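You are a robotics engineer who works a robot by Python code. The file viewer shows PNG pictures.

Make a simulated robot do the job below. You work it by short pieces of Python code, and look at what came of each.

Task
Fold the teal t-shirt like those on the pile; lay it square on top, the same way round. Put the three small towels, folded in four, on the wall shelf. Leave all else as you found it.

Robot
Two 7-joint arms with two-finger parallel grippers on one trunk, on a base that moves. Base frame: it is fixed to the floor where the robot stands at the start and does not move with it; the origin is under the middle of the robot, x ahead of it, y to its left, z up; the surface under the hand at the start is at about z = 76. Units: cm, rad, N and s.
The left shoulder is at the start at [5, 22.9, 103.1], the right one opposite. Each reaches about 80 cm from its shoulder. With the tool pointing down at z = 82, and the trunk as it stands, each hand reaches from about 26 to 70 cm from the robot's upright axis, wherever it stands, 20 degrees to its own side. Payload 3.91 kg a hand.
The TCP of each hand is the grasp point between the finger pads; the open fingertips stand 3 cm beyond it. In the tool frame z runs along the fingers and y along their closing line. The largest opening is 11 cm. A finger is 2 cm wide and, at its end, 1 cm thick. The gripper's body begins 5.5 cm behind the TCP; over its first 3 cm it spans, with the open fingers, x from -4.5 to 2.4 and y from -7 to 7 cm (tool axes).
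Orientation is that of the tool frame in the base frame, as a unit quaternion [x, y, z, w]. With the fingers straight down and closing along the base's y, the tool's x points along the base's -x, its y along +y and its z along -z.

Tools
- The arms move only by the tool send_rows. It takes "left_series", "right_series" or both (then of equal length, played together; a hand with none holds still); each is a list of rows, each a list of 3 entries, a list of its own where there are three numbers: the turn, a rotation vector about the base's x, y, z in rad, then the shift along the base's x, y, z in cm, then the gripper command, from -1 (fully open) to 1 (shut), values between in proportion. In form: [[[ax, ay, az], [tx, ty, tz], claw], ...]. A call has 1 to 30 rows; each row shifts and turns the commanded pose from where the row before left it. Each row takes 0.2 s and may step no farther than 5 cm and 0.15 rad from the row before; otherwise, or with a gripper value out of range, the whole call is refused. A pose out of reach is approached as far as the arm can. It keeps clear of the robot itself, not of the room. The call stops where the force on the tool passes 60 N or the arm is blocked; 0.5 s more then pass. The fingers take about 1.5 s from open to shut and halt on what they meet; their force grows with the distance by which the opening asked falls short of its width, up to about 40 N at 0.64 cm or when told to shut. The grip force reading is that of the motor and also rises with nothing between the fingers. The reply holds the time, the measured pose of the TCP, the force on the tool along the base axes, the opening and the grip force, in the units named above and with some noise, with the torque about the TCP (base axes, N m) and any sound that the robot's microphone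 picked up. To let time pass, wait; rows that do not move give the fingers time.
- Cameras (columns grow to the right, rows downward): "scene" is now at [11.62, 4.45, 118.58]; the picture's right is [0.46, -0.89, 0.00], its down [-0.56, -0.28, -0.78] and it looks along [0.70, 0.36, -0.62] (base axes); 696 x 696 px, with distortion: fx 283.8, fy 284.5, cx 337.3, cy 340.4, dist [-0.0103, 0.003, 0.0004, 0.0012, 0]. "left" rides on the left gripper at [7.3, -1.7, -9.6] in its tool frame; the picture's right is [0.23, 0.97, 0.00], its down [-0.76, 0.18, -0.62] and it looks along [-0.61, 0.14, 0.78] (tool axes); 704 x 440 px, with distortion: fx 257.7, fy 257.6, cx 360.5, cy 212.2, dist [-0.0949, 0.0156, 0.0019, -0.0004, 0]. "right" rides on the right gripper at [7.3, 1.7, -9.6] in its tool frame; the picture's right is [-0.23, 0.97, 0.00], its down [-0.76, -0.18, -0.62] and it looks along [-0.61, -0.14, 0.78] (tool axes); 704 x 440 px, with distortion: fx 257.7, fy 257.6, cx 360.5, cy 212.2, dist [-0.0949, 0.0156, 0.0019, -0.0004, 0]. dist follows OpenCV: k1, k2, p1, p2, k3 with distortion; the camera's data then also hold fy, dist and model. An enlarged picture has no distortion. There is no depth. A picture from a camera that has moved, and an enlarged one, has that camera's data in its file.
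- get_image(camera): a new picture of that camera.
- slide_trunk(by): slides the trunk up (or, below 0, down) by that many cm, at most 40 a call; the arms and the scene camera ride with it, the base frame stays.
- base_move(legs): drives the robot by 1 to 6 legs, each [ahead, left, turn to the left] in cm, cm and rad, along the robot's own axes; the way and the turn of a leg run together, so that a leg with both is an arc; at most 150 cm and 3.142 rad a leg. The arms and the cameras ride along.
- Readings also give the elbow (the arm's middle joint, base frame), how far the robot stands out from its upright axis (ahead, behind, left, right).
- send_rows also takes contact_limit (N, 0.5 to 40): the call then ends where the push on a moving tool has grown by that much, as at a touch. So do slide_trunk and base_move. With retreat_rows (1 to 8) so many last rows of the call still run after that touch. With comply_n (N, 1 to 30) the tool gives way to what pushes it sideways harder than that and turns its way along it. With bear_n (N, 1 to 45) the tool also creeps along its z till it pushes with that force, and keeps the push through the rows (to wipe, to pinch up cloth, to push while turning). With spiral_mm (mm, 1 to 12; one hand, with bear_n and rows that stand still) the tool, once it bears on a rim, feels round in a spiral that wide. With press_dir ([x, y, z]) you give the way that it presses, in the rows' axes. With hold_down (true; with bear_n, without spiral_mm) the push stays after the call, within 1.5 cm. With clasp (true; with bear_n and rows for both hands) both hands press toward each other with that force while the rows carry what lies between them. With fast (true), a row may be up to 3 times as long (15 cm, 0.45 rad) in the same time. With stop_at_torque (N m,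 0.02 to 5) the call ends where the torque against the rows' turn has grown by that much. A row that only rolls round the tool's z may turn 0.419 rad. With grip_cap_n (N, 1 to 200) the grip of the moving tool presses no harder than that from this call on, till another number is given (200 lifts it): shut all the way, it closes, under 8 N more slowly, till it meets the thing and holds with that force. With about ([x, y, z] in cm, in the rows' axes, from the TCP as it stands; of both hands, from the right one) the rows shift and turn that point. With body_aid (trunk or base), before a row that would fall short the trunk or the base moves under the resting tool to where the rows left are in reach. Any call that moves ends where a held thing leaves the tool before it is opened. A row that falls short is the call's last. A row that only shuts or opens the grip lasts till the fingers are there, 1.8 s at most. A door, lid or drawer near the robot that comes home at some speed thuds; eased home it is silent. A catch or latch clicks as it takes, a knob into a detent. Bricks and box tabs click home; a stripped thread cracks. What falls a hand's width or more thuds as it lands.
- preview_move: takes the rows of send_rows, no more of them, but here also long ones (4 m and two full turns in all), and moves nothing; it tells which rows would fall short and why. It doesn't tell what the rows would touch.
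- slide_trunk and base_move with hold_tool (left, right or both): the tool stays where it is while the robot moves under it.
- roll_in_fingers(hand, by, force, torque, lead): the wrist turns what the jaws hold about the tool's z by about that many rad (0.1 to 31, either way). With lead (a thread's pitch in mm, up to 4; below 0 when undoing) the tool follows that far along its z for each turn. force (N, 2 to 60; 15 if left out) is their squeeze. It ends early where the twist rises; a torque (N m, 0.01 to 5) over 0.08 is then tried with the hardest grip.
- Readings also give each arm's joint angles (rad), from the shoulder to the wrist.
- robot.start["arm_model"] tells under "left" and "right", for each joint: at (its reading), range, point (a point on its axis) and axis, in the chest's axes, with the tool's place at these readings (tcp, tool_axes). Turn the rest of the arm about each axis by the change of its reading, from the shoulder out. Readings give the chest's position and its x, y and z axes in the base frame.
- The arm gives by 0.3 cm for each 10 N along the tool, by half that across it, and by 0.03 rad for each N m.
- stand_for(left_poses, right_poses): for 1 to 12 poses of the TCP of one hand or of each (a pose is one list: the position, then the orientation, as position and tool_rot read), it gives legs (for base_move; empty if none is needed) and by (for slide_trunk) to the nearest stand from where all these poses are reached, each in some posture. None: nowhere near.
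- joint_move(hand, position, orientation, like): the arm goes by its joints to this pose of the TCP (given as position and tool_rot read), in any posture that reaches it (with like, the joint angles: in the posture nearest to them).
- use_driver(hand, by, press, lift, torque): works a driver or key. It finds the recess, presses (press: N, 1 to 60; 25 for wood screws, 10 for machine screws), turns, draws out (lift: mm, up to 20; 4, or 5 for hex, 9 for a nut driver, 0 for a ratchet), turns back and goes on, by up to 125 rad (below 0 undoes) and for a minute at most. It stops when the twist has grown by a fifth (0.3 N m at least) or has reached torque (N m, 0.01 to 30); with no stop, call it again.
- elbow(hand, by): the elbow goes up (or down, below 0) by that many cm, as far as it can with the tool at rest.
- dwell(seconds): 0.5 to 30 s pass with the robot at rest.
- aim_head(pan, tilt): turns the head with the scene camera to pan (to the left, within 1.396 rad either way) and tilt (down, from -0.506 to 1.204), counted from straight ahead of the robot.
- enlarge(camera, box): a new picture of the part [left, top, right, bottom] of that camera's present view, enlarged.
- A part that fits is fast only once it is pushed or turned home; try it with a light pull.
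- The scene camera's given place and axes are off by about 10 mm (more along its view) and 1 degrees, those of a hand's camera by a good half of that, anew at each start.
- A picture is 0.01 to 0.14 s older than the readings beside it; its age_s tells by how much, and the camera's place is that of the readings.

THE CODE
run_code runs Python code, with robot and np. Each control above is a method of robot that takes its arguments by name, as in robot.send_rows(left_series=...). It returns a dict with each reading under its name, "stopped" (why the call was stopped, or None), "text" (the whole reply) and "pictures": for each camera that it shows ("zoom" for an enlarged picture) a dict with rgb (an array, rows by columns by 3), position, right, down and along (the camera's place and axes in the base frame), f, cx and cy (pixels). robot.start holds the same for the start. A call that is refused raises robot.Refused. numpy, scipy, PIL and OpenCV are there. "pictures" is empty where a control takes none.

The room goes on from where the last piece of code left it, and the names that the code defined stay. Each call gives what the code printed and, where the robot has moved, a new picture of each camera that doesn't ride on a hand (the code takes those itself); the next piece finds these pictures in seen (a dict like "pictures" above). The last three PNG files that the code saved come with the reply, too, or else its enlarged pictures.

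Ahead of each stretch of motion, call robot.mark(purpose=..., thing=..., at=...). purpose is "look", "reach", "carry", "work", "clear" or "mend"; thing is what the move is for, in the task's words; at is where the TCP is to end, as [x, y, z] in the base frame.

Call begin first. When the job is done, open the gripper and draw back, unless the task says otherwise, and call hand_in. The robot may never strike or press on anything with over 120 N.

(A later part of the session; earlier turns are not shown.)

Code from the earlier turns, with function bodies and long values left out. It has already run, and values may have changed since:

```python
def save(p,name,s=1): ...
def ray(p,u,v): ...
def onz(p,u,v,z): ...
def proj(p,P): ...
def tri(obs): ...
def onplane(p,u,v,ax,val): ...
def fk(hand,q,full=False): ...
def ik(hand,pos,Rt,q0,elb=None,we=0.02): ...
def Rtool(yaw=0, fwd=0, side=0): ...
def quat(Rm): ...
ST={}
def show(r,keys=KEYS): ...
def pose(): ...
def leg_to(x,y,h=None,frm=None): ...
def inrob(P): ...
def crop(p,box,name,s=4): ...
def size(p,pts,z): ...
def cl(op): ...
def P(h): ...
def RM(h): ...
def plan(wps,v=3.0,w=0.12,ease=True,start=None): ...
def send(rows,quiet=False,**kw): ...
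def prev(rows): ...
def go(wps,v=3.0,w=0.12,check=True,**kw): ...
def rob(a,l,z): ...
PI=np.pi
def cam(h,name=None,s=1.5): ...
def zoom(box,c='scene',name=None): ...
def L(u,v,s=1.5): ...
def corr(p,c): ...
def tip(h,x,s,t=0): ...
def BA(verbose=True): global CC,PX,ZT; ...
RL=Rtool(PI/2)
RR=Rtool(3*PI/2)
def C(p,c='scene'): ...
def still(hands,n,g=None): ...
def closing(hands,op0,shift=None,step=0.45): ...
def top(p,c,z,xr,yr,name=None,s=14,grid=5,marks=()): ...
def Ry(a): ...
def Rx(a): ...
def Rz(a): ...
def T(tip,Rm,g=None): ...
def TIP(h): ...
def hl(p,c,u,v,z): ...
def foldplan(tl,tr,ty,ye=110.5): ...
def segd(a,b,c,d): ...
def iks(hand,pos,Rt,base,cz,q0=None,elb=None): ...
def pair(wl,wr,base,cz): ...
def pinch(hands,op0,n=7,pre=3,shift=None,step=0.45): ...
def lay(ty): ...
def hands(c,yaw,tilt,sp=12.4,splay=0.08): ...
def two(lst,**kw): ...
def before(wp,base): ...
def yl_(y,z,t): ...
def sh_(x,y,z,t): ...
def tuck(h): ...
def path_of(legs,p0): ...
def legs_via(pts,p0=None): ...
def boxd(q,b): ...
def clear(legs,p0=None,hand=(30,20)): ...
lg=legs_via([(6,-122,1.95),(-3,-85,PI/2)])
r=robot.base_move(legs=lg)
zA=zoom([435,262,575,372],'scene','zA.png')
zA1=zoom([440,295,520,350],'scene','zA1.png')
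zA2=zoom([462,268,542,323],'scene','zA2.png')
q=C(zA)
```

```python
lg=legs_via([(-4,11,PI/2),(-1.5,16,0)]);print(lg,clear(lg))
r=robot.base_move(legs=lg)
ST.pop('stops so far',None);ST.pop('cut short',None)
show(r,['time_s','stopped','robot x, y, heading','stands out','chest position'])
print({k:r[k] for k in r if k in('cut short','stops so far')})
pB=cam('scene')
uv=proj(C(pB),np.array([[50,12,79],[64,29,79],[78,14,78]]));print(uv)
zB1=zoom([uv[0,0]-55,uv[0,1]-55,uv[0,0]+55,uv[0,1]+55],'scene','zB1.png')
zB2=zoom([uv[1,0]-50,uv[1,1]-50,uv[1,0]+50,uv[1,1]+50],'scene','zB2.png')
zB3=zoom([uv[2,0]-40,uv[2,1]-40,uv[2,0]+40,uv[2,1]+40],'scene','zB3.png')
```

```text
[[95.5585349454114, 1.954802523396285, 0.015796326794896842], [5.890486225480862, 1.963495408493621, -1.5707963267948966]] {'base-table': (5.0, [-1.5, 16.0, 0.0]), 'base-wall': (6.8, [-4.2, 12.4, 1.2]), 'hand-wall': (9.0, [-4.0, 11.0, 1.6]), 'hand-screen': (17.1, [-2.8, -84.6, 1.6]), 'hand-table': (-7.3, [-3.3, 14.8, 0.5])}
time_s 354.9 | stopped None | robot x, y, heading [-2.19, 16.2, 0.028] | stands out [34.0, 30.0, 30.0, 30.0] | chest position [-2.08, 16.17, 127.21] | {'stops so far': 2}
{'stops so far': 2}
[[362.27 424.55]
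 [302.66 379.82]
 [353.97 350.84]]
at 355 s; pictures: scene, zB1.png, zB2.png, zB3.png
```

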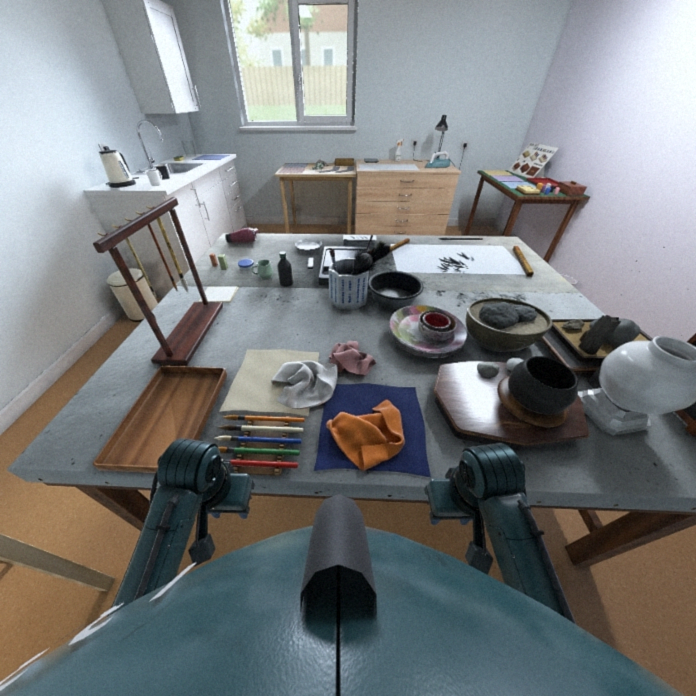

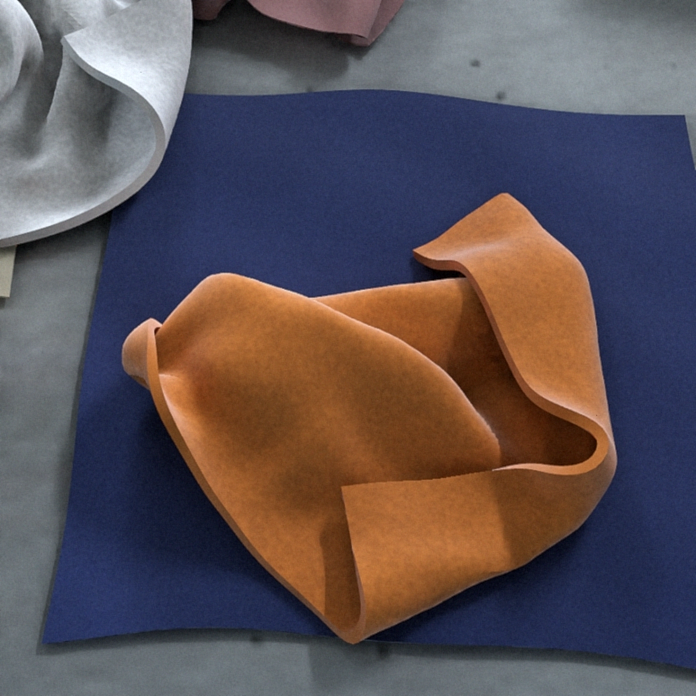

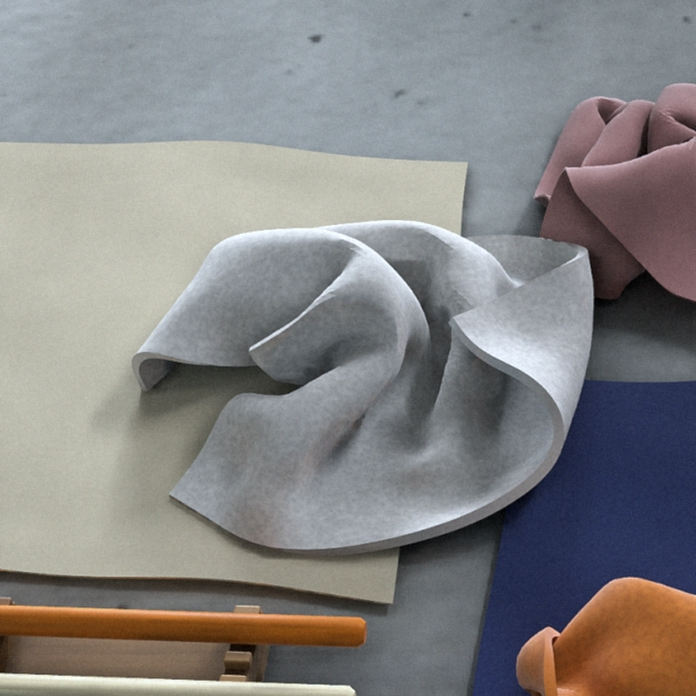

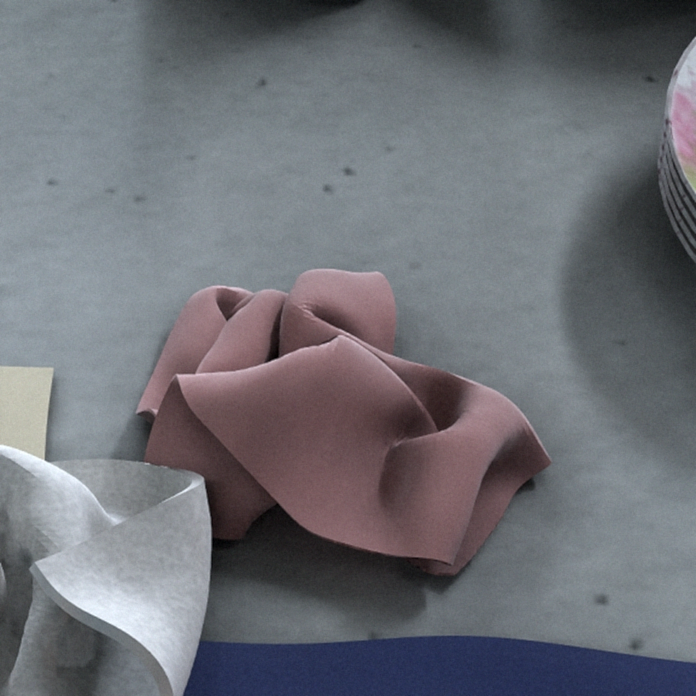

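```python
a1,a2,b1,b2=C(zA1),C(zA2),C(zB1),C(zB2)
for n,o in dict(C1=[(a1,200,325),(b1,343,487)],C2=[(a1,467,368),(b1,415,250)],Ofold=[(a1,71,348),(b1,352,642)],Opt=[(a1,612,443),(b1,505,194)],Otop=[(a1,358,215),(b1,222,274)],
   navy2=[(a1,166,600),(C(pB),430,477)],navy1=[(a1,0,208),(b1,42,643)],
   W2=[(a2,372,348),(b2,452,320)],W1=[(a2,112,296),(b2,170,494)],W3=[(a2,204,274),(b2,146,391)],W3t=[(a2,224,237),(b2,137,355)],Wf=[(a2,547,452),(b2,586,249)],cr=[(a2,86,406),(b2,393,603)],W5=[(a2,320,268),(b2,250,349)]).items():
    X,e=tri(o);print(n,np.round(X,1),np.round(e,2))
# hem curves: epipolar matching
def resamp(pts,n=200):
    pts=np.array(pts,float);d=np.r_[0,np.cumsum(np.linalg.norm(np.diff(pts,axis=0),axis=1))];t=np.linspace(0,d[-1],n)
    return np.c_[np.interp(t,d,pts[:,0]),np.interp(t,d,pts[:,1])]
def match(pa,ca,pb,cb):
    cb=resamp(cb)
    for u,v in ca:
        best=min(((tri([(pa,u,v),(pb,*w)])[1][0],i) for i,w in enumerate(cb)))
        X,e=tri([(pa,u,v),(pb,*cb[best[1]])]);print((u,v),np.round(cb[best[1]]),np.round(X,1),round(e[0],2))
print('orange hem C1->right');match(b1,[(343,487),(400,482),(450,476),(500,468)],a1,[(200,325),(225,358),(250,392),(280,412),(320,425)])
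print('orange hem C1->down');match(b1,[(343,487),(350,540),(360,590),(355,635)],a1,[(200,325),(150,323),(105,322),(71,348)])
print('white hem W2->bottom');match(b2,[(452,320),(475,350),(520,375),(550,410),(555,450)],a2,[(372,348),(345,375),(325,410),(295,433),(260,441),(220,433)])
print('white hem W2->far');match(b2,[(452,320),(500,297),(545,272),(586,249)],a2,[(372,348),(420,376),(480,405),(520,425),(547,452)])
```

```text
C1 [44.8 12.3 77.8] [0.06 0.06]
C2 [55.1  9.1 78.1] [0.32 0.32]
Ofold [39.3 12.  76.8] [0.05 0.05]
Opt [59.2  4.8 77.4] [0.02 0.02]
Otop [52.6 17.2 80.2] [0.01 0.01]
navy2 [38.7 -3.3 76.3] [0.12 0.12]
navy1 [39.3 23.3 76.3] [0.16 0.16]
W2 [64.8 24.8 80.5] [0.12 0.12]
W1 [58.2 35.9 76.7] [0.01 0.01]
W3 [63.6 38.  76.7] [0.08 0.08]
W3t [63.9 38.1 78.7] [0.14 0.14]
Wf [71.3 19.5 78.4] [0.13 0.13]
cr [53.5 26.2 76.5] [0.07 0.07]
W5 [65.5 33.4 79.2] [1.2 1.2]
orange hem C1->right
(343, 487) [205. 332.] [45.  12.3 77.4] 0.0
(400, 482) [230. 365.] [45.4 10.1 77.4] 0.0
(450, 476) [255. 395.] [45.7  8.1 77.3] 0.0
(500, 468) [276. 410.] [45.8  6.3 78. ] 0.0
orange hem C1->down
(343, 487) [200. 325.] [44.8 12.3 77.8] 0.06
(350, 540) [155. 323.] [42.6 12.1 78.1] 0.0
(360, 590) [112. 322.] [40.6 11.8 78.3] 0.0
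(355, 635) [ 78. 343.] [39.5 11.9 77.1] 0.0
white hem W2->bottom
(452, 320) [368. 352.] [64.9 24.9 80.3] 0.01
(475, 350) [347. 373.] [63.6 23.8 79.9] 0.01
(520, 375) [336. 391.] [62.1 21.8 80.2] 0.0
(550, 410) [316. 417.] [60.8 20.5 79.6] 0.01
(555, 450) [282. 436.] [59.5 20.3 78.8] 0.01
white hem W2->far
(452, 320) [372. 348.] [64.8 24.8 80.5] 0.12
(500, 297) [415. 373.] [66.1 22.9 80.5] 0.0
(545, 272) [470. 400.] [67.9 21.2 80.1] 0.01
(586, 249) [526. 431.] [69.9 19.5 79.6] 0.0
at 355 s; pictures: none, as the robot has not moved
```

```python
print('orange hem C2->near');match(b1,[(415,252),(440,262),(465,268),(485,300),(510,350),(530,392),(575,415),(602,440)],a1,[(467,368),(440,378),(400,395),(360,408),(340,420),(320,425)])
print('orange hem C2->far');match(b1,[(415,250),(450,228),(480,208),(505,194)],a1,[(467,368),(500,388),(530,410),(570,425),(612,443)])
def Rpt(az,tilt,flip=False):
    """fingers point toward azimuth az, leaning by tilt from the vertical; closing line in that vertical plane"""
    return Rz(az)@Ry(-tilt)@(RR if flip else RL)
for fl in (False,True):
    M=Rpt(0,0.8,fl);print(fl,np.round(M,2).T)
b=pose()
for cz in(127.2,122,117):
  for fl in(False,True):
    print(cz,fl,pair(T([65.5,22,79.8],Rpt(-0.73,0.9,fl)),T([57,8,78.2],Rpt(0.0,0.8,fl)),b,cz))
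```

```text
orange hem C2->near
(415, 252) [467. 368.] [55.1  9.1 78.1] 0.28
(440, 262) [467. 368.] [54.3  8.1 78.8] 0.16
(465, 268) [467. 368.] [53.6  7.2 79.5] 0.11
(485, 300) [444. 377.] [52.2  6.5 79.6] 0.01
(510, 350) [398. 396.] [50.1  5.6 79.3] 0.01
(530, 392) [361. 408.] [48.4  5.  79.1] 0.0
(575, 415) [347. 416.] [47.   3.5 79.9] 0.0
(602, 440) [328. 423.] [45.8  2.7 80.2] 0.0
orange hem C2->far
(415, 250) [493. 384.] [56.2  8.9 77.3] 0.0
(450, 228) [542. 414.] [57.6  7.3 76.9] 0.0
(480, 208) [580. 429.] [58.5  6.  77.2] 0.0
(505, 194) [610. 442.] [59.2  4.8 77.5] 0.0
False [[-0.   -1.   -0.  ]
 [-0.7   0.   -0.72]
 [ 0.72  0.   -0.7 ]]
True [[ 0.    1.    0.  ]
 [ 0.7  -0.    0.72]
 [ 0.72  0.   -0.7 ]]
127.2 False L err 0.0 m 0.23 j2 el [ 26.66  35.44 108.47] | R err 0.0 m 0.54 j2 el [17.15 -9.02 99.43] wr_r [ 43.16  -9.41 -33.67]| d 18.0
127.2 True L err 0.0 m 0.05 j7 el [ 26.62  35.97 108.31] | R err 0.0 m 0.02 j2 el [11.93  5.04 99.65] wr_r [ 43.16  -9.43 -33.68]| d 18.0
122 False L err 0.0 m 0.17 j2 el [ 23.32  33.13 100.08] | R err 0.0 m 0.57 j2 el [ 17.26 -10.14  94.41] wr_r [ 43.16  -9.41 -28.47]| d 18.0
122 True L err 0.0 m 0.37 j2 el [23.59 38.27 99.52] | R err 0.0 m 0.02 j2 el [11.29  5.16 94.31] wr_r [ 43.16  -9.43 -28.48]| d 18.0
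117 False L err 0.0 m 0.14 j2 el [22.65 32.12 94.75] | R err 0.0 m 0.59 j2 el [ 17.95 -10.68  89.84] wr_r [ 43.16  -9.41 -23.47]| d 18.0
117 True L err 0.0 m 0.43 j2 el [23.31 40.   94.25] | R err 0.0 m 0.02 j2 el [11.55  5.27 89.44] wr_r [ 43.16  -9.43 -23.48]| d 18.0
at 355 s; pictures: none, as the robot has not moved
```

```python
RW=Rpt(-0.73,0.85);RO=Rpt(-0.85,0.6)
gW=np.array([65.5,22.0,79.7]);gO=np.array([55.7,6.3,78.4])
print(pair(T(gW,RW),T(gO,RO),pose(),127.2))
wl=[T([42,34,88],Rpt(-1.1,0.4)@np.eye(3),cl(4.4)),T(gW-7*RW[:,2],RW,cl(4.4))]
wr=[T([41,3,87],Rpt(-1.2,0.3),cl(4.4)),T(gO-7*RO[:,2],RO,cl(4.4))]
print(np.round(RM('left'),2).T,np.round(wl[0][1],2).T)
rows=plan({'left':wl+[T(gW,RW)],'right':wr+[T(gO,RO)]},v=3.5)
print(prev(rows))
```

```text
L err 0.0 m 0.20 j4 el [ 27.28  35.51 109.29] | R err 0.0 m 0.22 j2 el [ 22.47   0.58 103.7 ] wr_r [ 49.66  -1.96 -30.64]| d 17.9
[[-1.   -0.03 -0.05]
 [-0.03  1.    0.  ]
 [ 0.05  0.   -1.  ]] [[-0.89 -0.45 -0.  ]
 [-0.42  0.82 -0.39]
 [ 0.18 -0.35 -0.92]]
preview 14 rows: every row is in reach
True
at 355 s; pictures: scene
```

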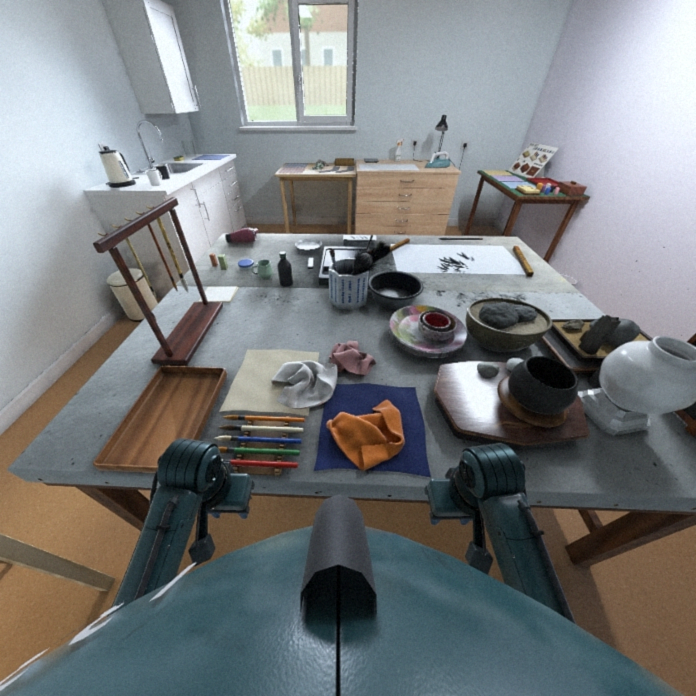

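```python
robot.mark(purpose='reach',thing='corners of the white and the orange small towel',at=list(map(float,gW-3*RW[:,2])))
go({'left':wl,'right':wr},v=3.5)
pl=cam('left','l.png');pr=cam('right','r.png')
for p_,c,pts in((pl,'left',[[64.8,24.8,80.5],gW]),(pr,'right',[[56.2,8.9,77.3],[53.6,7.2,79.5],gO])):
    print(c,np.round(proj(C(p_,c),np.array(pts,float))*1.5))
```

```text
preview 12 rows: every row is in reach
time_s 358.1 | stopped None | left_position [59.93, 26.97, 86.3] | left_force [0.3, 0.2, 0.5] | left_opening 4.35 | left_elbow [19.49, 33.99, 101.91] | right_position [52.05, 10.58, 86.64] | right_force [0.3, -0.2, 0.1] | right_opening 4.27 | right_elbow [21.41, 0.01, 102.52] | {"left joints allow a turn about the tool's z of": [4.189, -1.222], "right joints allow a turn about the tool's z of": [1.222, -3.491], 'stops so far': 2}
left [[554. 260.]
 [542. 207.]]
right [[570. 222.]
 [542. 186.]
 [526. 195.]]
at 358 s; pictures: scene, l.png, r.png
```

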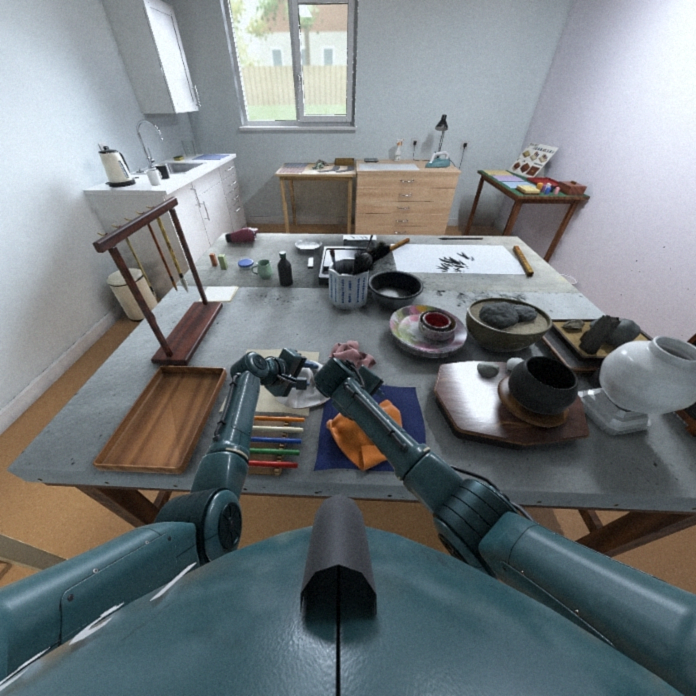

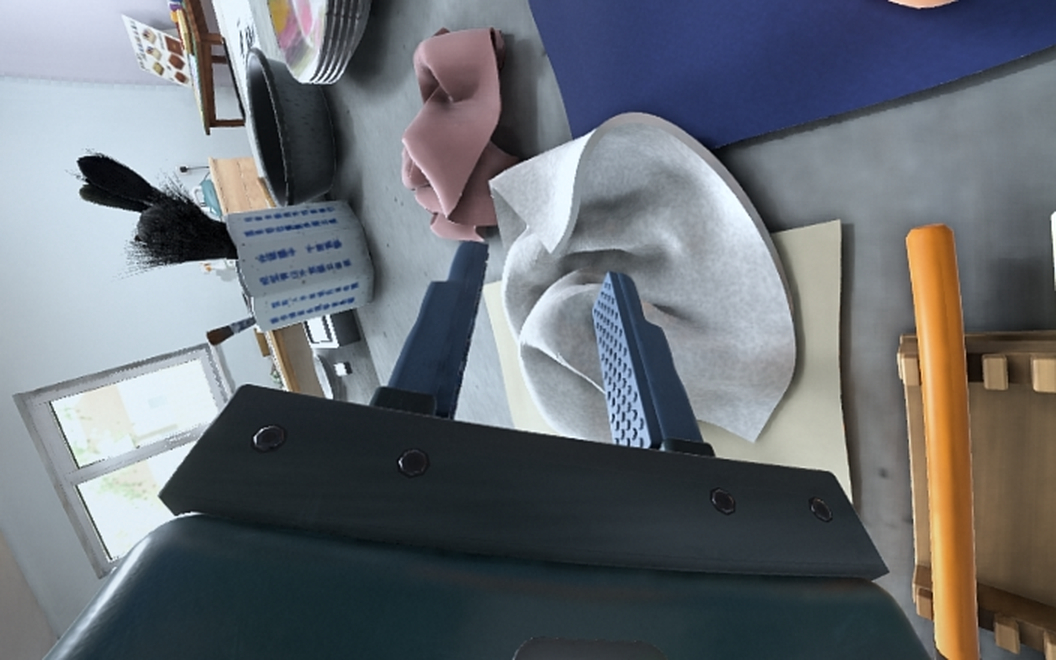

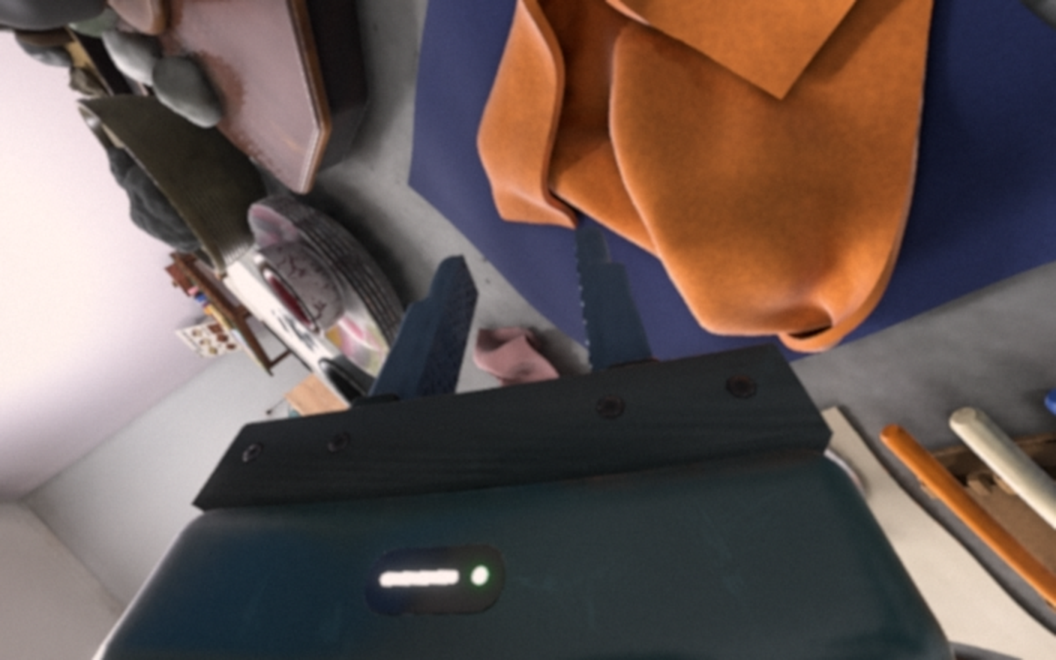

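```python
print(tri([(C(pl,'left'),*L(551,253)),(a2,372,348),(b2,452,320)]),tri([(C(pr,'right'),*L(577,227)),(b1,415,250)]))
go({'left':[T(gW,RW)],'right':[T(gO+[0,0,0.1],RO)]},v=1.6,contact_limit=3)
pl=cam('left','l.png');pr=cam('right','r.png')
```

```text
(array([64.67, 24.61, 80.71]), [0.17392416917416967, 0.11475669889944874, 0.23752230879705588]) (array([56.35,  9.11, 77.02]), [0.19645409236884864, 0.19645409236885047])
preview 6 rows: every row is in reach
time_s 361.7 | stopped stopped in row 6 (right hand): the force on the tool changed by as much as was asked; the commanded pose now lies on the row's line, as far along as the tool got | left_position [63.64, 23.59, 81.76] | left_force [0.6, 0.5, 0.6] | left_opening 4.35 | left_elbow [26.39, 35.31, 108.2] | right_position [54.5, 7.64, 81.28] | right_force [0.4, -0.3, 2.7] | right_opening 4.26 | right_elbow [22.9, -0.2, 103.58] | {"left joints allow a turn about the tool's z of": [3.316, -2.793], "right joints allow a turn about the tool's z of": [3.142, -3.316], 'stops so far': 2, 'stopped in row 6 (right hand)': "the force on the tool changed by as much as was asked; the commanded pose now lies on the row's line, as far along as the tool got"}
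STOPPED stopped in row 6 (right hand): the force on the tool changed by as much as was asked; the commanded pose now lies on the row's line, as far along as the tool got
at 362 s; pictures: scene, l.png, r.png
```

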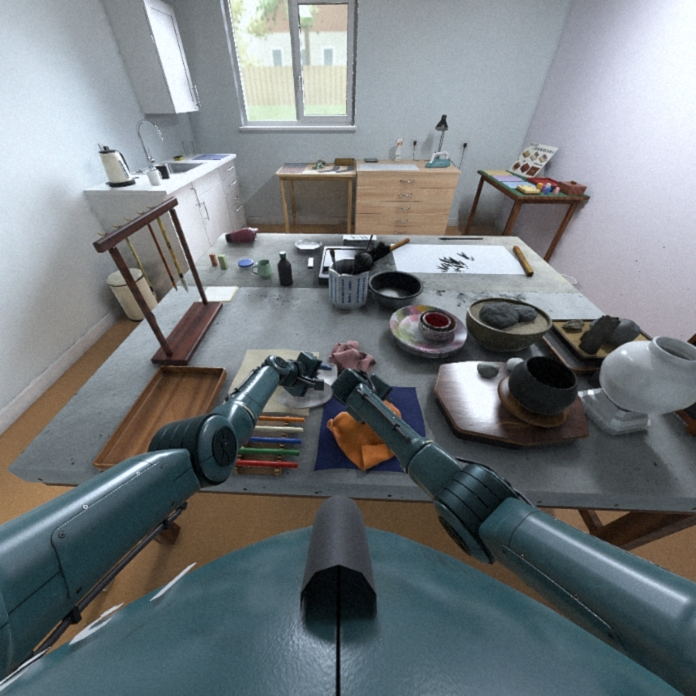

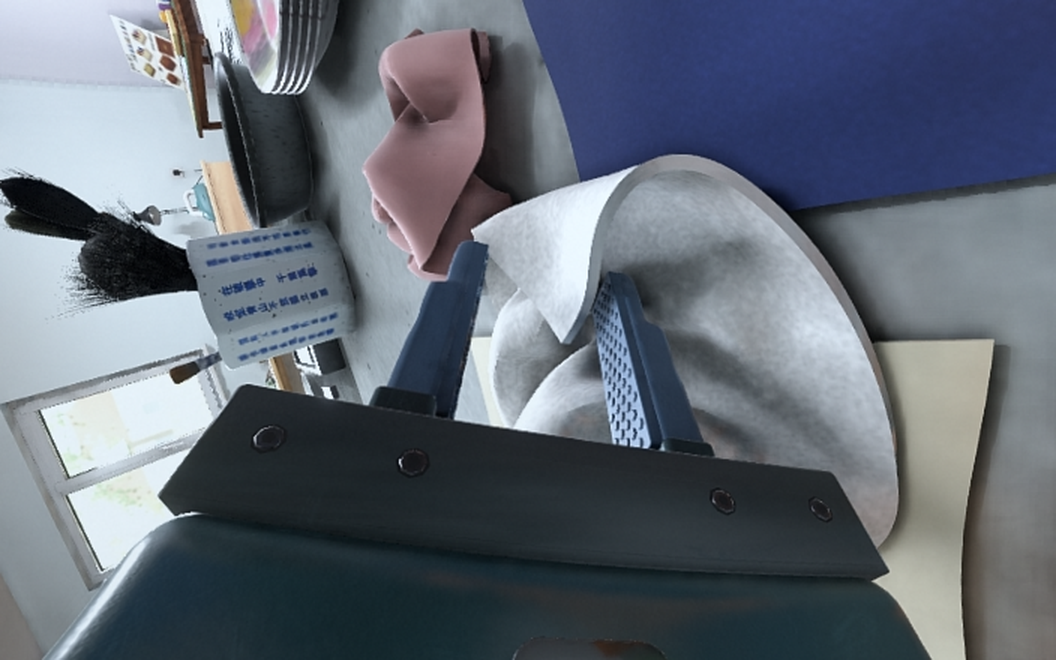

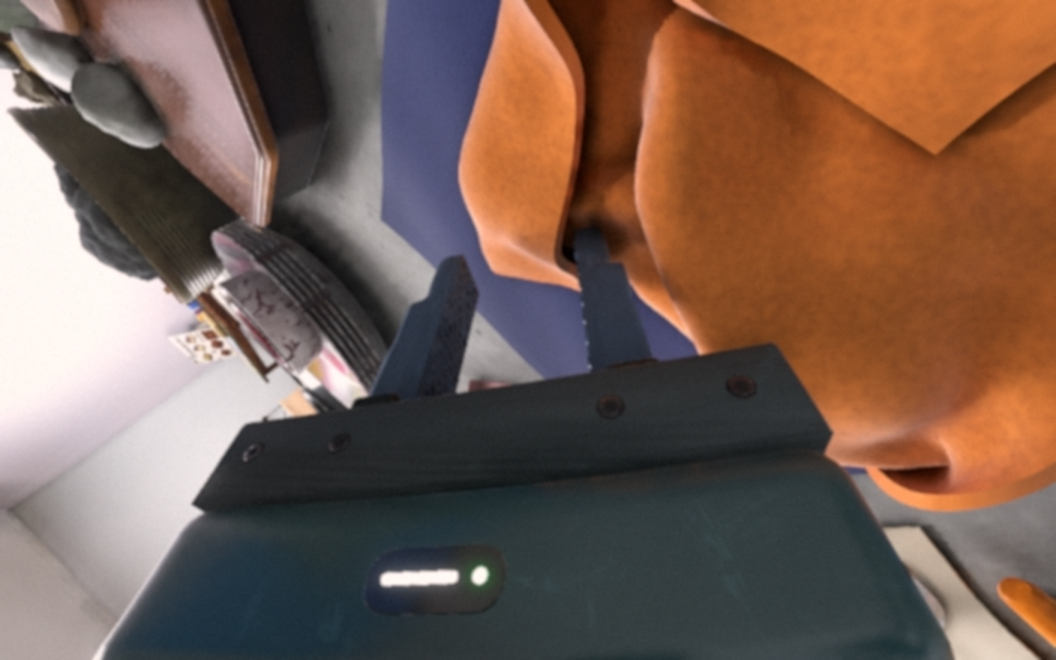

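```python
c=closing(['left','right'],4.3,shift={'left':0.3*RW[:,2],'right':0.8*RO[:,2]+np.array([0.15,-0.15,0.15])},step=0.6)
c['right'][0][1]=(np.array(c['right'][0][1])+[0,0,0.12]).tolist()
send(c)
print(ST['left_gripper_force'],ST['right_gripper_force'])
pl=cam('left','l.png');pr=cam('right','r.png')
```

```text
time_s 363.7 | stopped None | left_position [63.79, 23.54, 81.59] | left_force [0.4, 0.1, 0.4] | left_opening 0.28 | left_elbow [27.32, 35.7, 109.19] | right_position [54.9, 7.15, 80.83] | right_force [0.1, 0.0, 0.5] | right_opening 0.22 | right_elbow [23.09, -0.4, 103.7] | {'left_mean force': [0.41, 0.28, 0.5], 'right_mean force': [0.07, -0.11, 0.46], "left joints allow a turn about the tool's z of": [3.316, -2.793], "right joints allow a turn about the tool's z of": [3.142, -3.316], 'stops so far': 2}
39.9 40.0
at 364 s; pictures: scene, l.png, r.png
```

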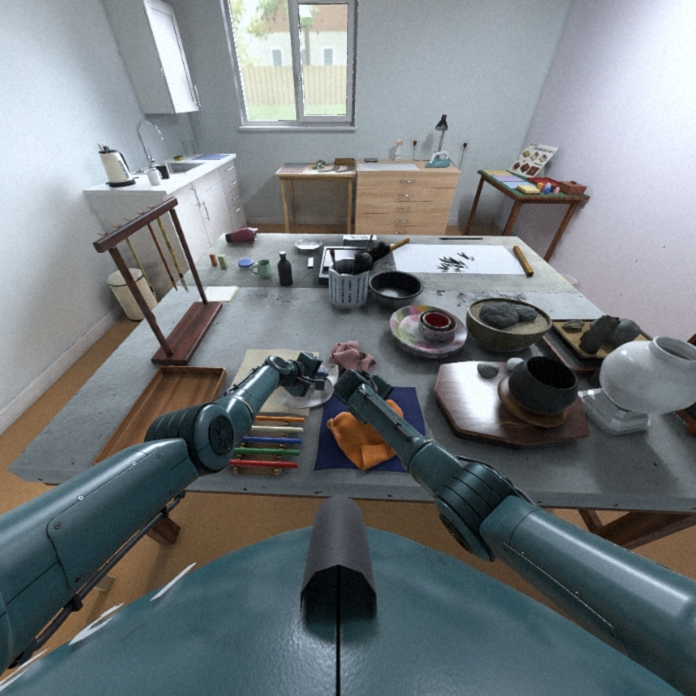

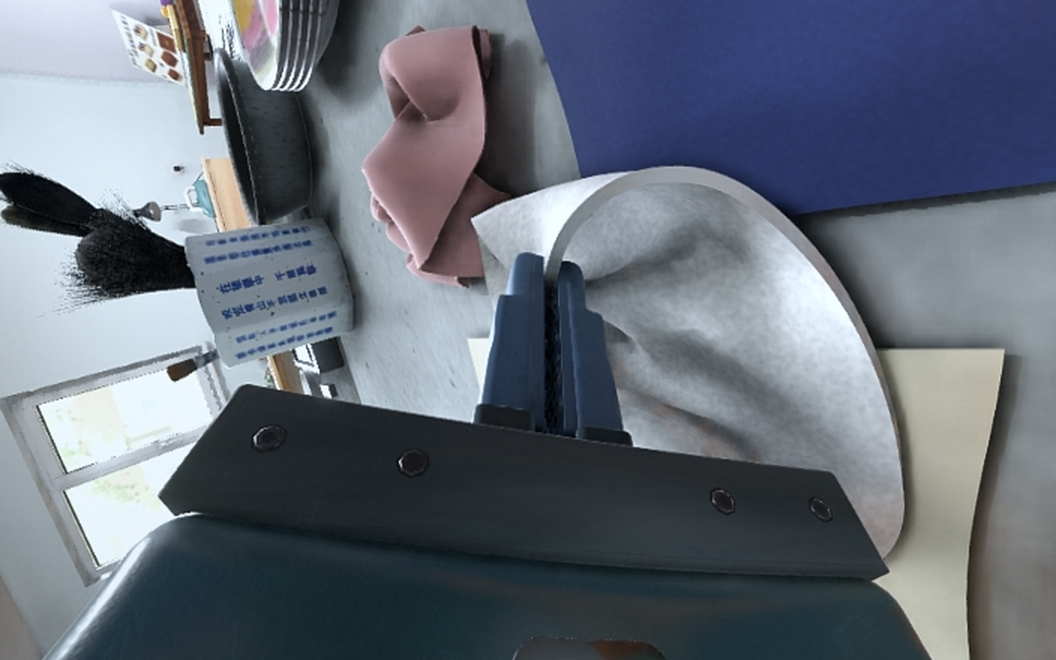

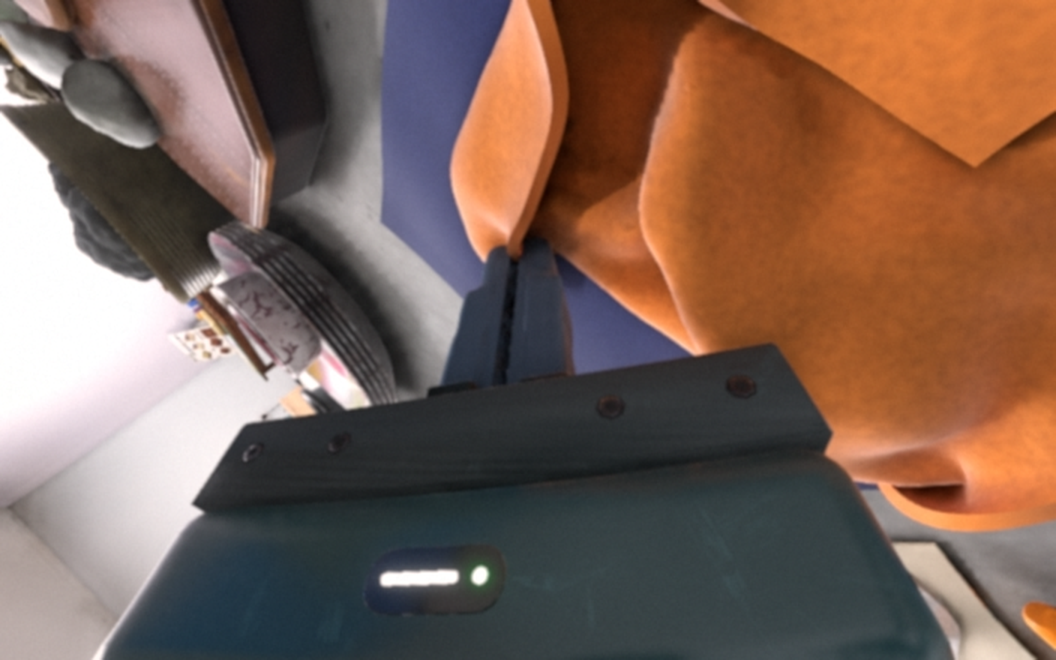

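```python
wl=[T([64.5,25,92],Rpt(-0.7,0.85)),T([60,26,104],Rtool(-0.1,0.8,-0.3)),T([54,27,112],Rtool(-0.1,1.05,-0.15))]
wr=[T([52.5,7,91],Rpt(-0.8,0.6)),T([51,5,104],Rtool(0.1,0.8,-0.1)),T([51,3,112],Rtool(0.1,1.05,0))]
for a_,b_ in zip(wl,wr): print(pair(a_,b_,pose(),127.2))
robot.mark(purpose='carry',thing='white and orange small towels',at=list(map(float,wl[-1][0])))
go({'left':wl,'right':wr},v=2.6)
p=cam('scene');zoom([220,220,480,480],'scene','z.png');pl=cam('left','l.png',1);pr=cam('right','r.png',1)
```

```text
L err 0.0 m 0.16 j2 el [ 22.01  32.83 104.16] | R err 0.0 m 0.22 j6 el [ 21.34  -2.73 102.09] wr_r [ 46.    -1.58 -18.04]| d 19.2
L err 0.0 m 0.32 j2 el [ 20.15  36.76 101.98] | R err 0.0 m 0.31 j2 el [14.76 -2.71 98.52] wr_r [ 37.   -12.3   -7.95]| d 23.7
L err 0.0 m 0.30 j2 el [16.54 35.92 99.85] | R err 0.0 m 0.26 j4 el [15.03 -3.37 98.54] wr_r [ 33.76 -16.07  -4.25]| d 24.9
preview 19 rows: every row is in reach
time_s 368.0 | stopped None | left_position [51.45, 27.43, 113.43] | left_force [0.6, 0.2, 0.2] | left_opening 0.27 | left_elbow [17.19, 38.4, 99.99] | right_position [48.44, 2.75, 113.51] | right_force [0.4, -0.3, 0.2] | right_opening 0.22 | right_elbow [15.28, -3.9, 98.5] | {"left joints allow a turn about the tool's z of": [5.411, -0.349], "right joints allow a turn about the tool's z of": [0.175, -5.236], 'stops so far': 2}
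at 369 s; pictures: scene, z.png, l.png, r.png
```

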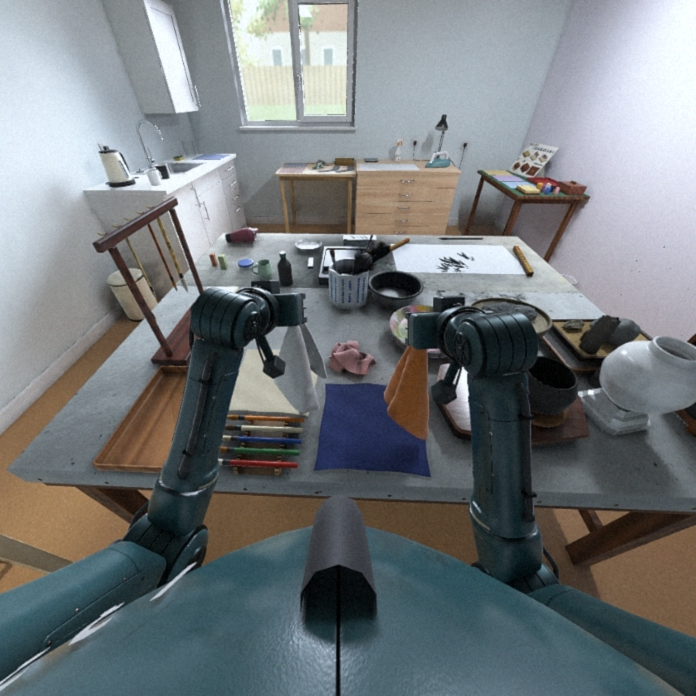

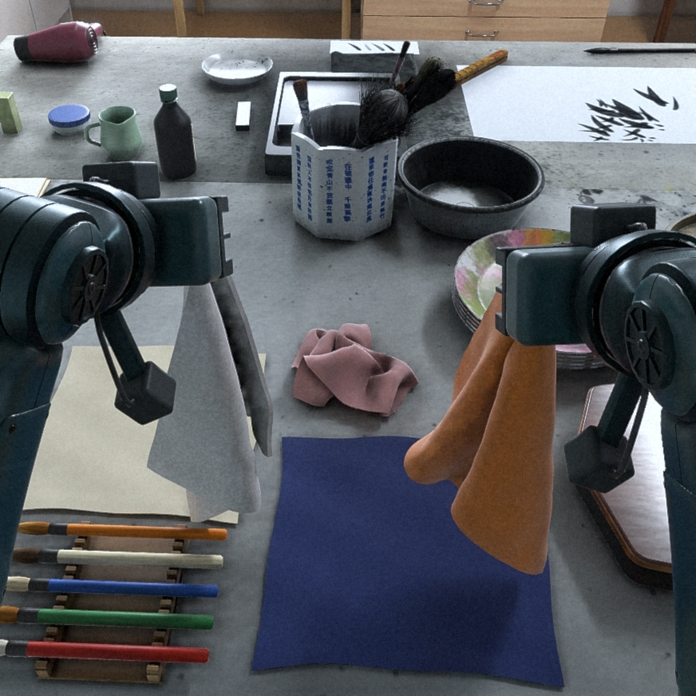

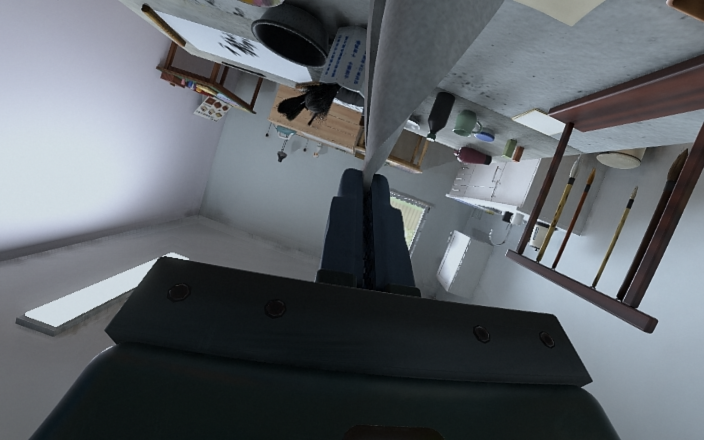

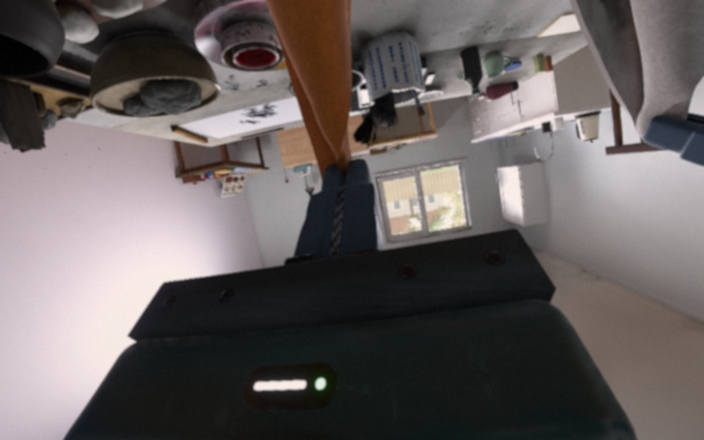

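```python
wl=[T([53,28,119],Rtool(0,1.2,-0.1))];wr=[T([52,3,119],Rtool(0.06,1.2,0.05))]
print(pair(wl[0],wr[0],pose(),127.2))
go({'left':wl,'right':wr},v=2.2)
lg=legs_via([(-3,12,-PI/2)]);print(lg,clear(lg,hand=(52,14)))
print(ST['stands out'])
r=robot.base_move(legs=lg);show(r,['time_s','stopped','robot x, y, heading','stands out','left_opening','right_opening'])
```

```text
L err 0.0 m 0.34 j4 el [ 19.22  37.24 101.3 ] | R err 0.0 m 0.24 j4 el [ 18.36  -2.55 100.23] wr_r [ 33.31 -15.78  -0.24]| d 25.3
preview 5 rows: every row is in reach
time_s 373.8 | stopped None | left_position [50.18, 28.17, 120.1] | left_force [0.5, 0.2, 0.2] | left_opening 0.27 | left_elbow [19.2, 37.31, 101.3] | right_position [49.17, 2.78, 120.04] | right_force [0.2, -0.5, 0.0] | right_opening 0.22 | right_elbow [18.41, -2.62, 100.12] | {"left joints allow a turn about the tool's z of": [5.411, -0.349], "right joints allow a turn about the tool's z of": [0.175, -5.236], 'stops so far': 2}
[[2.609248552025923, -3.9948768428715917, -1.5987963267948966]] {'base-table': (5.1, [-1.6, 14.5, -0.6]), 'base-wall': (8.0, [-3.0, 12.0, -1.6]), 'hand-wall': (16.0, [-3.0, 12.0, -1.6]), 'hand-screen': (30.9, [-2.6, 12.3, -1.4]), 'hand-table': (-8.0, [-2.2, 16.2, 0.0])}
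[56.0, 30.0, 30.0, 30.0]
time_s 378.4 | stopped None | robot x, y, heading [-2.72, 12.11, -1.579] | stands out [56.0, 30.0, 30.0, 30.0] | left_opening 0.27 | right_opening 0.22 | {'stops so far': 2}
at 378 s; pictures: scene
```

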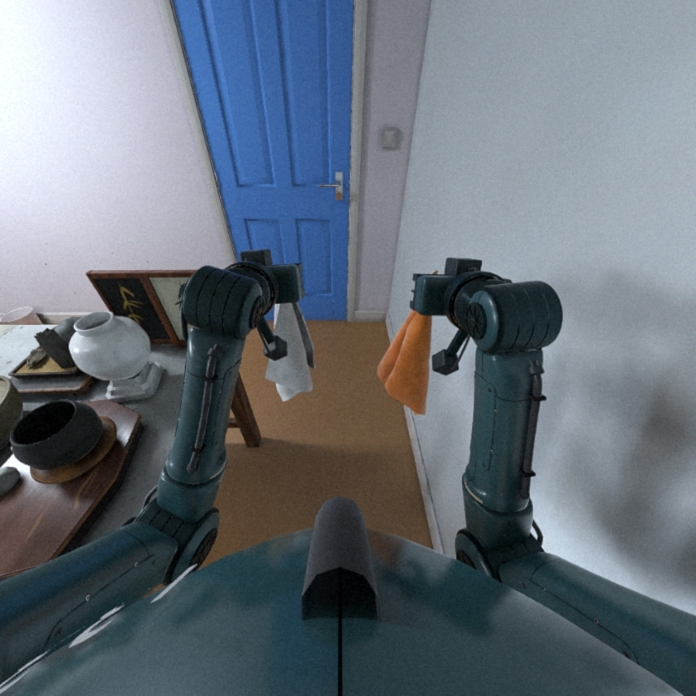

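```python
h_=pose()[2]
wl=[(rob(44,14,103),Rtool(h_,0.7),None),(rob(34,17,88),Rtool(h_,0.2),None)]
wr=[(rob(44,-14,103),Rtool(h_,0.7),None),(rob(34,-17,88),Rtool(h_,0.2),None)]
robot.mark(purpose='carry',thing='white and orange small towels',at=[25,130,85])
go({'left':wl,'right':wr},v=3.5)
print(ST['stands out'],inrob(ST['left_elbow']),inrob(ST['right_elbow']))
lg=legs_via([(-3,-88,-PI/2),(37,-132,0),(150,-132,0)]);print(lg,clear(lg,hand=(35,18)))
```

```text
preview 12 rows: every row is in reach
time_s 381.6 | stopped None | left_position [14.04, -21.93, 87.91] | left_force [0.1, -0.7, 0.1] | left_opening 0.27 | left_elbow [22.58, 8.8, 96.3] | right_position [-19.95, -21.76, 87.96] | right_force [-0.2, -0.4, -0.3] | right_opening 0.22 | right_elbow [-26.77, 9.39, 96.19] | {"left joints allow a turn about the tool's z of": [4.887, -0.349], "right joints allow a turn about the tool's z of": [0.175, -4.887], 'stops so far': 2}
[37.0, 30.0, 31.0, 30.0] [ 3.1  25.33 96.3 ] [  2.92 -24.03  96.19]
[[100.11058706124948, 0.1306364326220727, 0.008203673205103179], [65.97344572538566, -3.1415926535897896, 1.5707963267948966], [113.0, 0.0, 0.0]] {'base-table': (6.2, [-2.7, 12.1, -1.6]), 'base-wall': (8.0, [-3.0, -91.3, -1.5]), 'hand-wall': (11.9, [-3.0, -48.0, -1.6]), 'hand-screen': (13.1, [-3.0, -37.9, -1.6]), 'hand-table': (10.5, [-2.7, 12.1, -1.6])}
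at 382 s; pictures: scene
```

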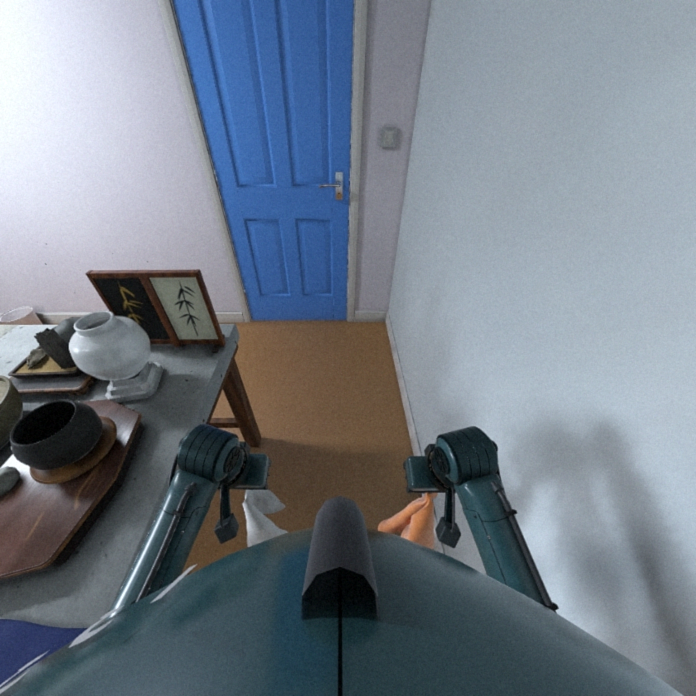

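```python
lg=legs_via([(-3.5,-93,-PI/2),(37,-133,0),(185,-133,0)]);print(clear(lg,hand=(35,18)))
r=robot.base_move(legs=lg);show(r,['time_s','stopped','robot x, y, heading','left_opening','right_opening'])
```

```text
{'base-table': (6.2, [-2.7, 12.1, -1.6]), 'base-wall': (7.5, [-3.5, -82.5, -1.6]), 'hand-wall': (11.5, [-3.5, -93.0, -1.6]), 'hand-screen': (13.3, [-3.2, -37.8, -1.6]), 'hand-table': (10.5, [-2.7, 12.1, -1.6])}
time_s 401.3 | stopped None | robot x, y, heading [182.3, -142.11, -0.049] | left_opening 0.27 | right_opening 0.22 | {'stops so far': 2, 'cut short': 'leg 2'}
at 401 s; pictures: scene
```

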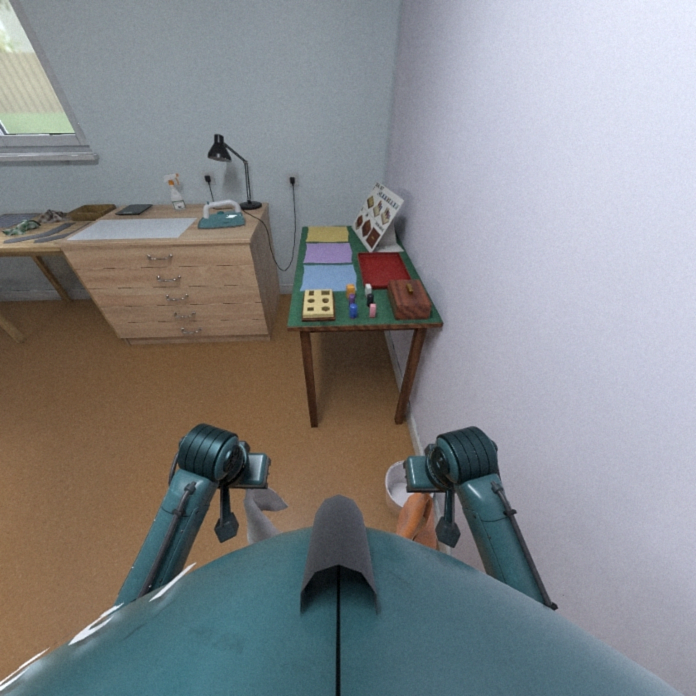

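```python
print(r['text'][:900])
lg=legs_via([(238,-88,PI/2),(240,50,PI/2)]);print(lg,clear(lg,hand=(35,18)))
pa=path_of(lg,pose());print(min(np.hypot(pa[:,0]-245,pa[:,1]+175)))
```

```text
time_s: 401.3
left_position: [216.78, -126.34, 87.96]
left_tool_rot: [0.022, 0.995, 0.0, 0.1]
left_force: [0.7, 0.5, 0.1]
left_wrist_torque: [-0.09, 0.06, -0.12]
left_opening: 0.27
left_gripper_force: 40.2
left_joint angles: [-0.126, 0.101, -0.264, 2.136, 0.005, -1.796, 0.284]
left_elbow: [186.41, -116.61, 96.29]
right_position: [215.23, -160.33, 87.92]
right_tool_rot: [0.025, 0.995, -0.003, 0.099]
right_force: [0.5, 0.0, -0.3]
right_wrist_torque: [-0.02, 0.05, -0.08]
right_opening: 0.22
right_gripper_force: 40.3
right_joint angles: [-0.131, 0.047, -0.25, 2.128, -0.04, -1.796, 0.243]
right_elbow: [183.81, -165.99, 96.18]
trunk travel left (down, up): [-49.2, 1.1]
robot x, y, heading: [182.3, -142.11, -0.049]
stands out: [37.0, 30.0, 31.0, 30.0]
chest position: [182.18, -142.0, 127.16]
chest axes: [[0.9988, -0.0483, -0.0006], [0.0483, 0.9988, 0.0], [0.0006, 0.0, 1.0]]
head pan, tilt: [0.0
[[86.8385040814967, 0.8702773985489382, 1.619796326794896], [138.0, -1.9999999999999916, 0.0]] {'base-table': (19.7, [232.0, -113.1, 1.1]), 'base-wall': (15.8, [184.5, -142.2, -0.0]), 'hand-wall': (18.2, [182.3, -142.1, -0.0]), 'hand-screen': (103.6, [238.0, -88.0, 1.6]), 'hand-table': (24.0, [238.0, -88.0, 1.6])}
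51.97791552577254
at 401 s; pictures: none, as the robot has not moved
```

```python
print(r['text'][900:])
lg=legs_via([(240,-86,PI/2),(246,50,PI/2)])
r=robot.base_move(legs=lg);show(r,['time_s','stopped','robot x, y, heading','left_opening','right_opening'])
```

```text
02, 0.702]
stops so far: 2
cut short: leg 2
time_s 416.2 | stopped None | robot x, y, heading [250.16, 47.82, 1.554] | left_opening 0.27 | right_opening 0.22 | {'stops so far': 2, 'cut short': 'leg 1'}
at 416 s; pictures: scene
```

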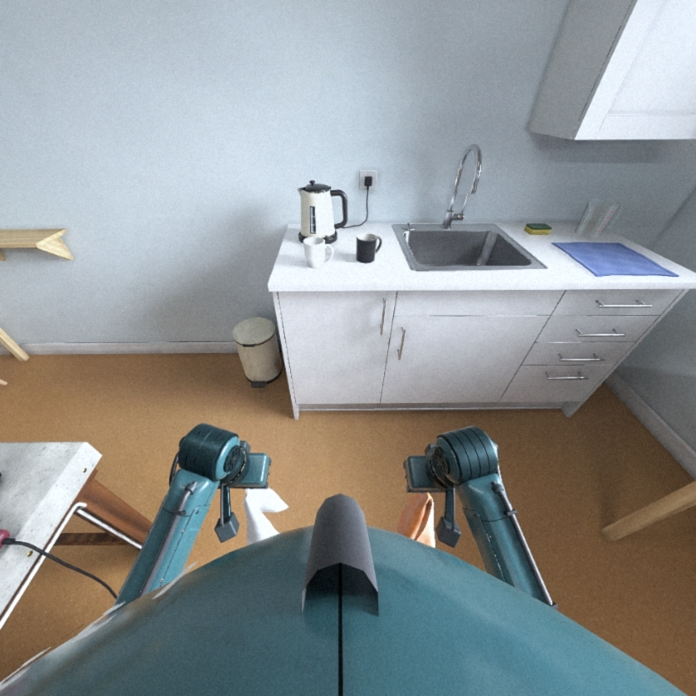

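```python
G0=np.array([238.6,98.9]);G1=np.array([178.46,144.75]);gd=(G1-G0)/np.linalg.norm(G1-G0);gn=np.array([-gd[1],gd[0]])
lg=legs_via([(G0[0],G0[1],2.482)]);pa=path_of(lg,pose());print(lg,min(np.hypot(pa[:,0]-188,pa[:,1]-99)),pa[:,1].max())
r=robot.base_move(legs=lg);show(r,['time_s','stopped','robot x, y, heading','stands out'])
p_=pose();print('lateral (left +)',(p_[:2]-G0)@gn,'along',(p_[:2]-G0)@gd,np.arctan2(gd[1],gd[0]))
```

```text
[[52.934966583060735, -12.095519129592075, 0.9279999999999999]] 50.60009881413276 98.9
time_s 423.3 | stopped None | robot x, y, heading [237.86, 99.88, 2.486] | stands out [37.0, 30.0, 31.0, 30.0] | {'stops so far': 2}
lateral (left +) -0.3306897905969904 along 1.1826429141523953 2.490210403590404
at 423 s; pictures: scene
```

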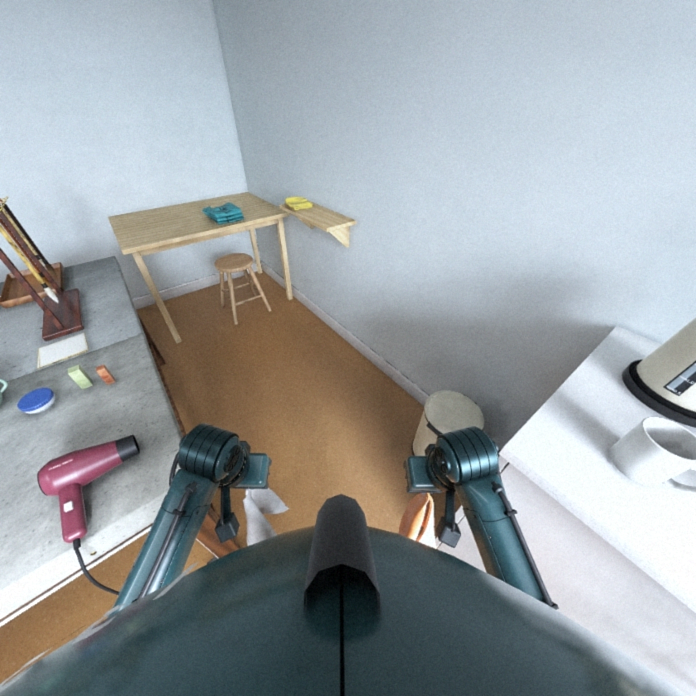

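```python
lg=legs_via([(G1[0],G1[1],pose()[2])]);print(lg)
r=robot.base_move(legs=lg);show(r,['time_s','stopped','robot x, y, heading','left_opening','right_opening'])
```

```text
[[74.43965351308138, 0.6441155582596849, 0.0]]
time_s 431.1 | stopped None | robot x, y, heading [178.76, 145.03, 2.485] | left_opening 0.27 | right_opening 0.22 | {'stops so far': 2}
at 431 s; pictures: scene
```

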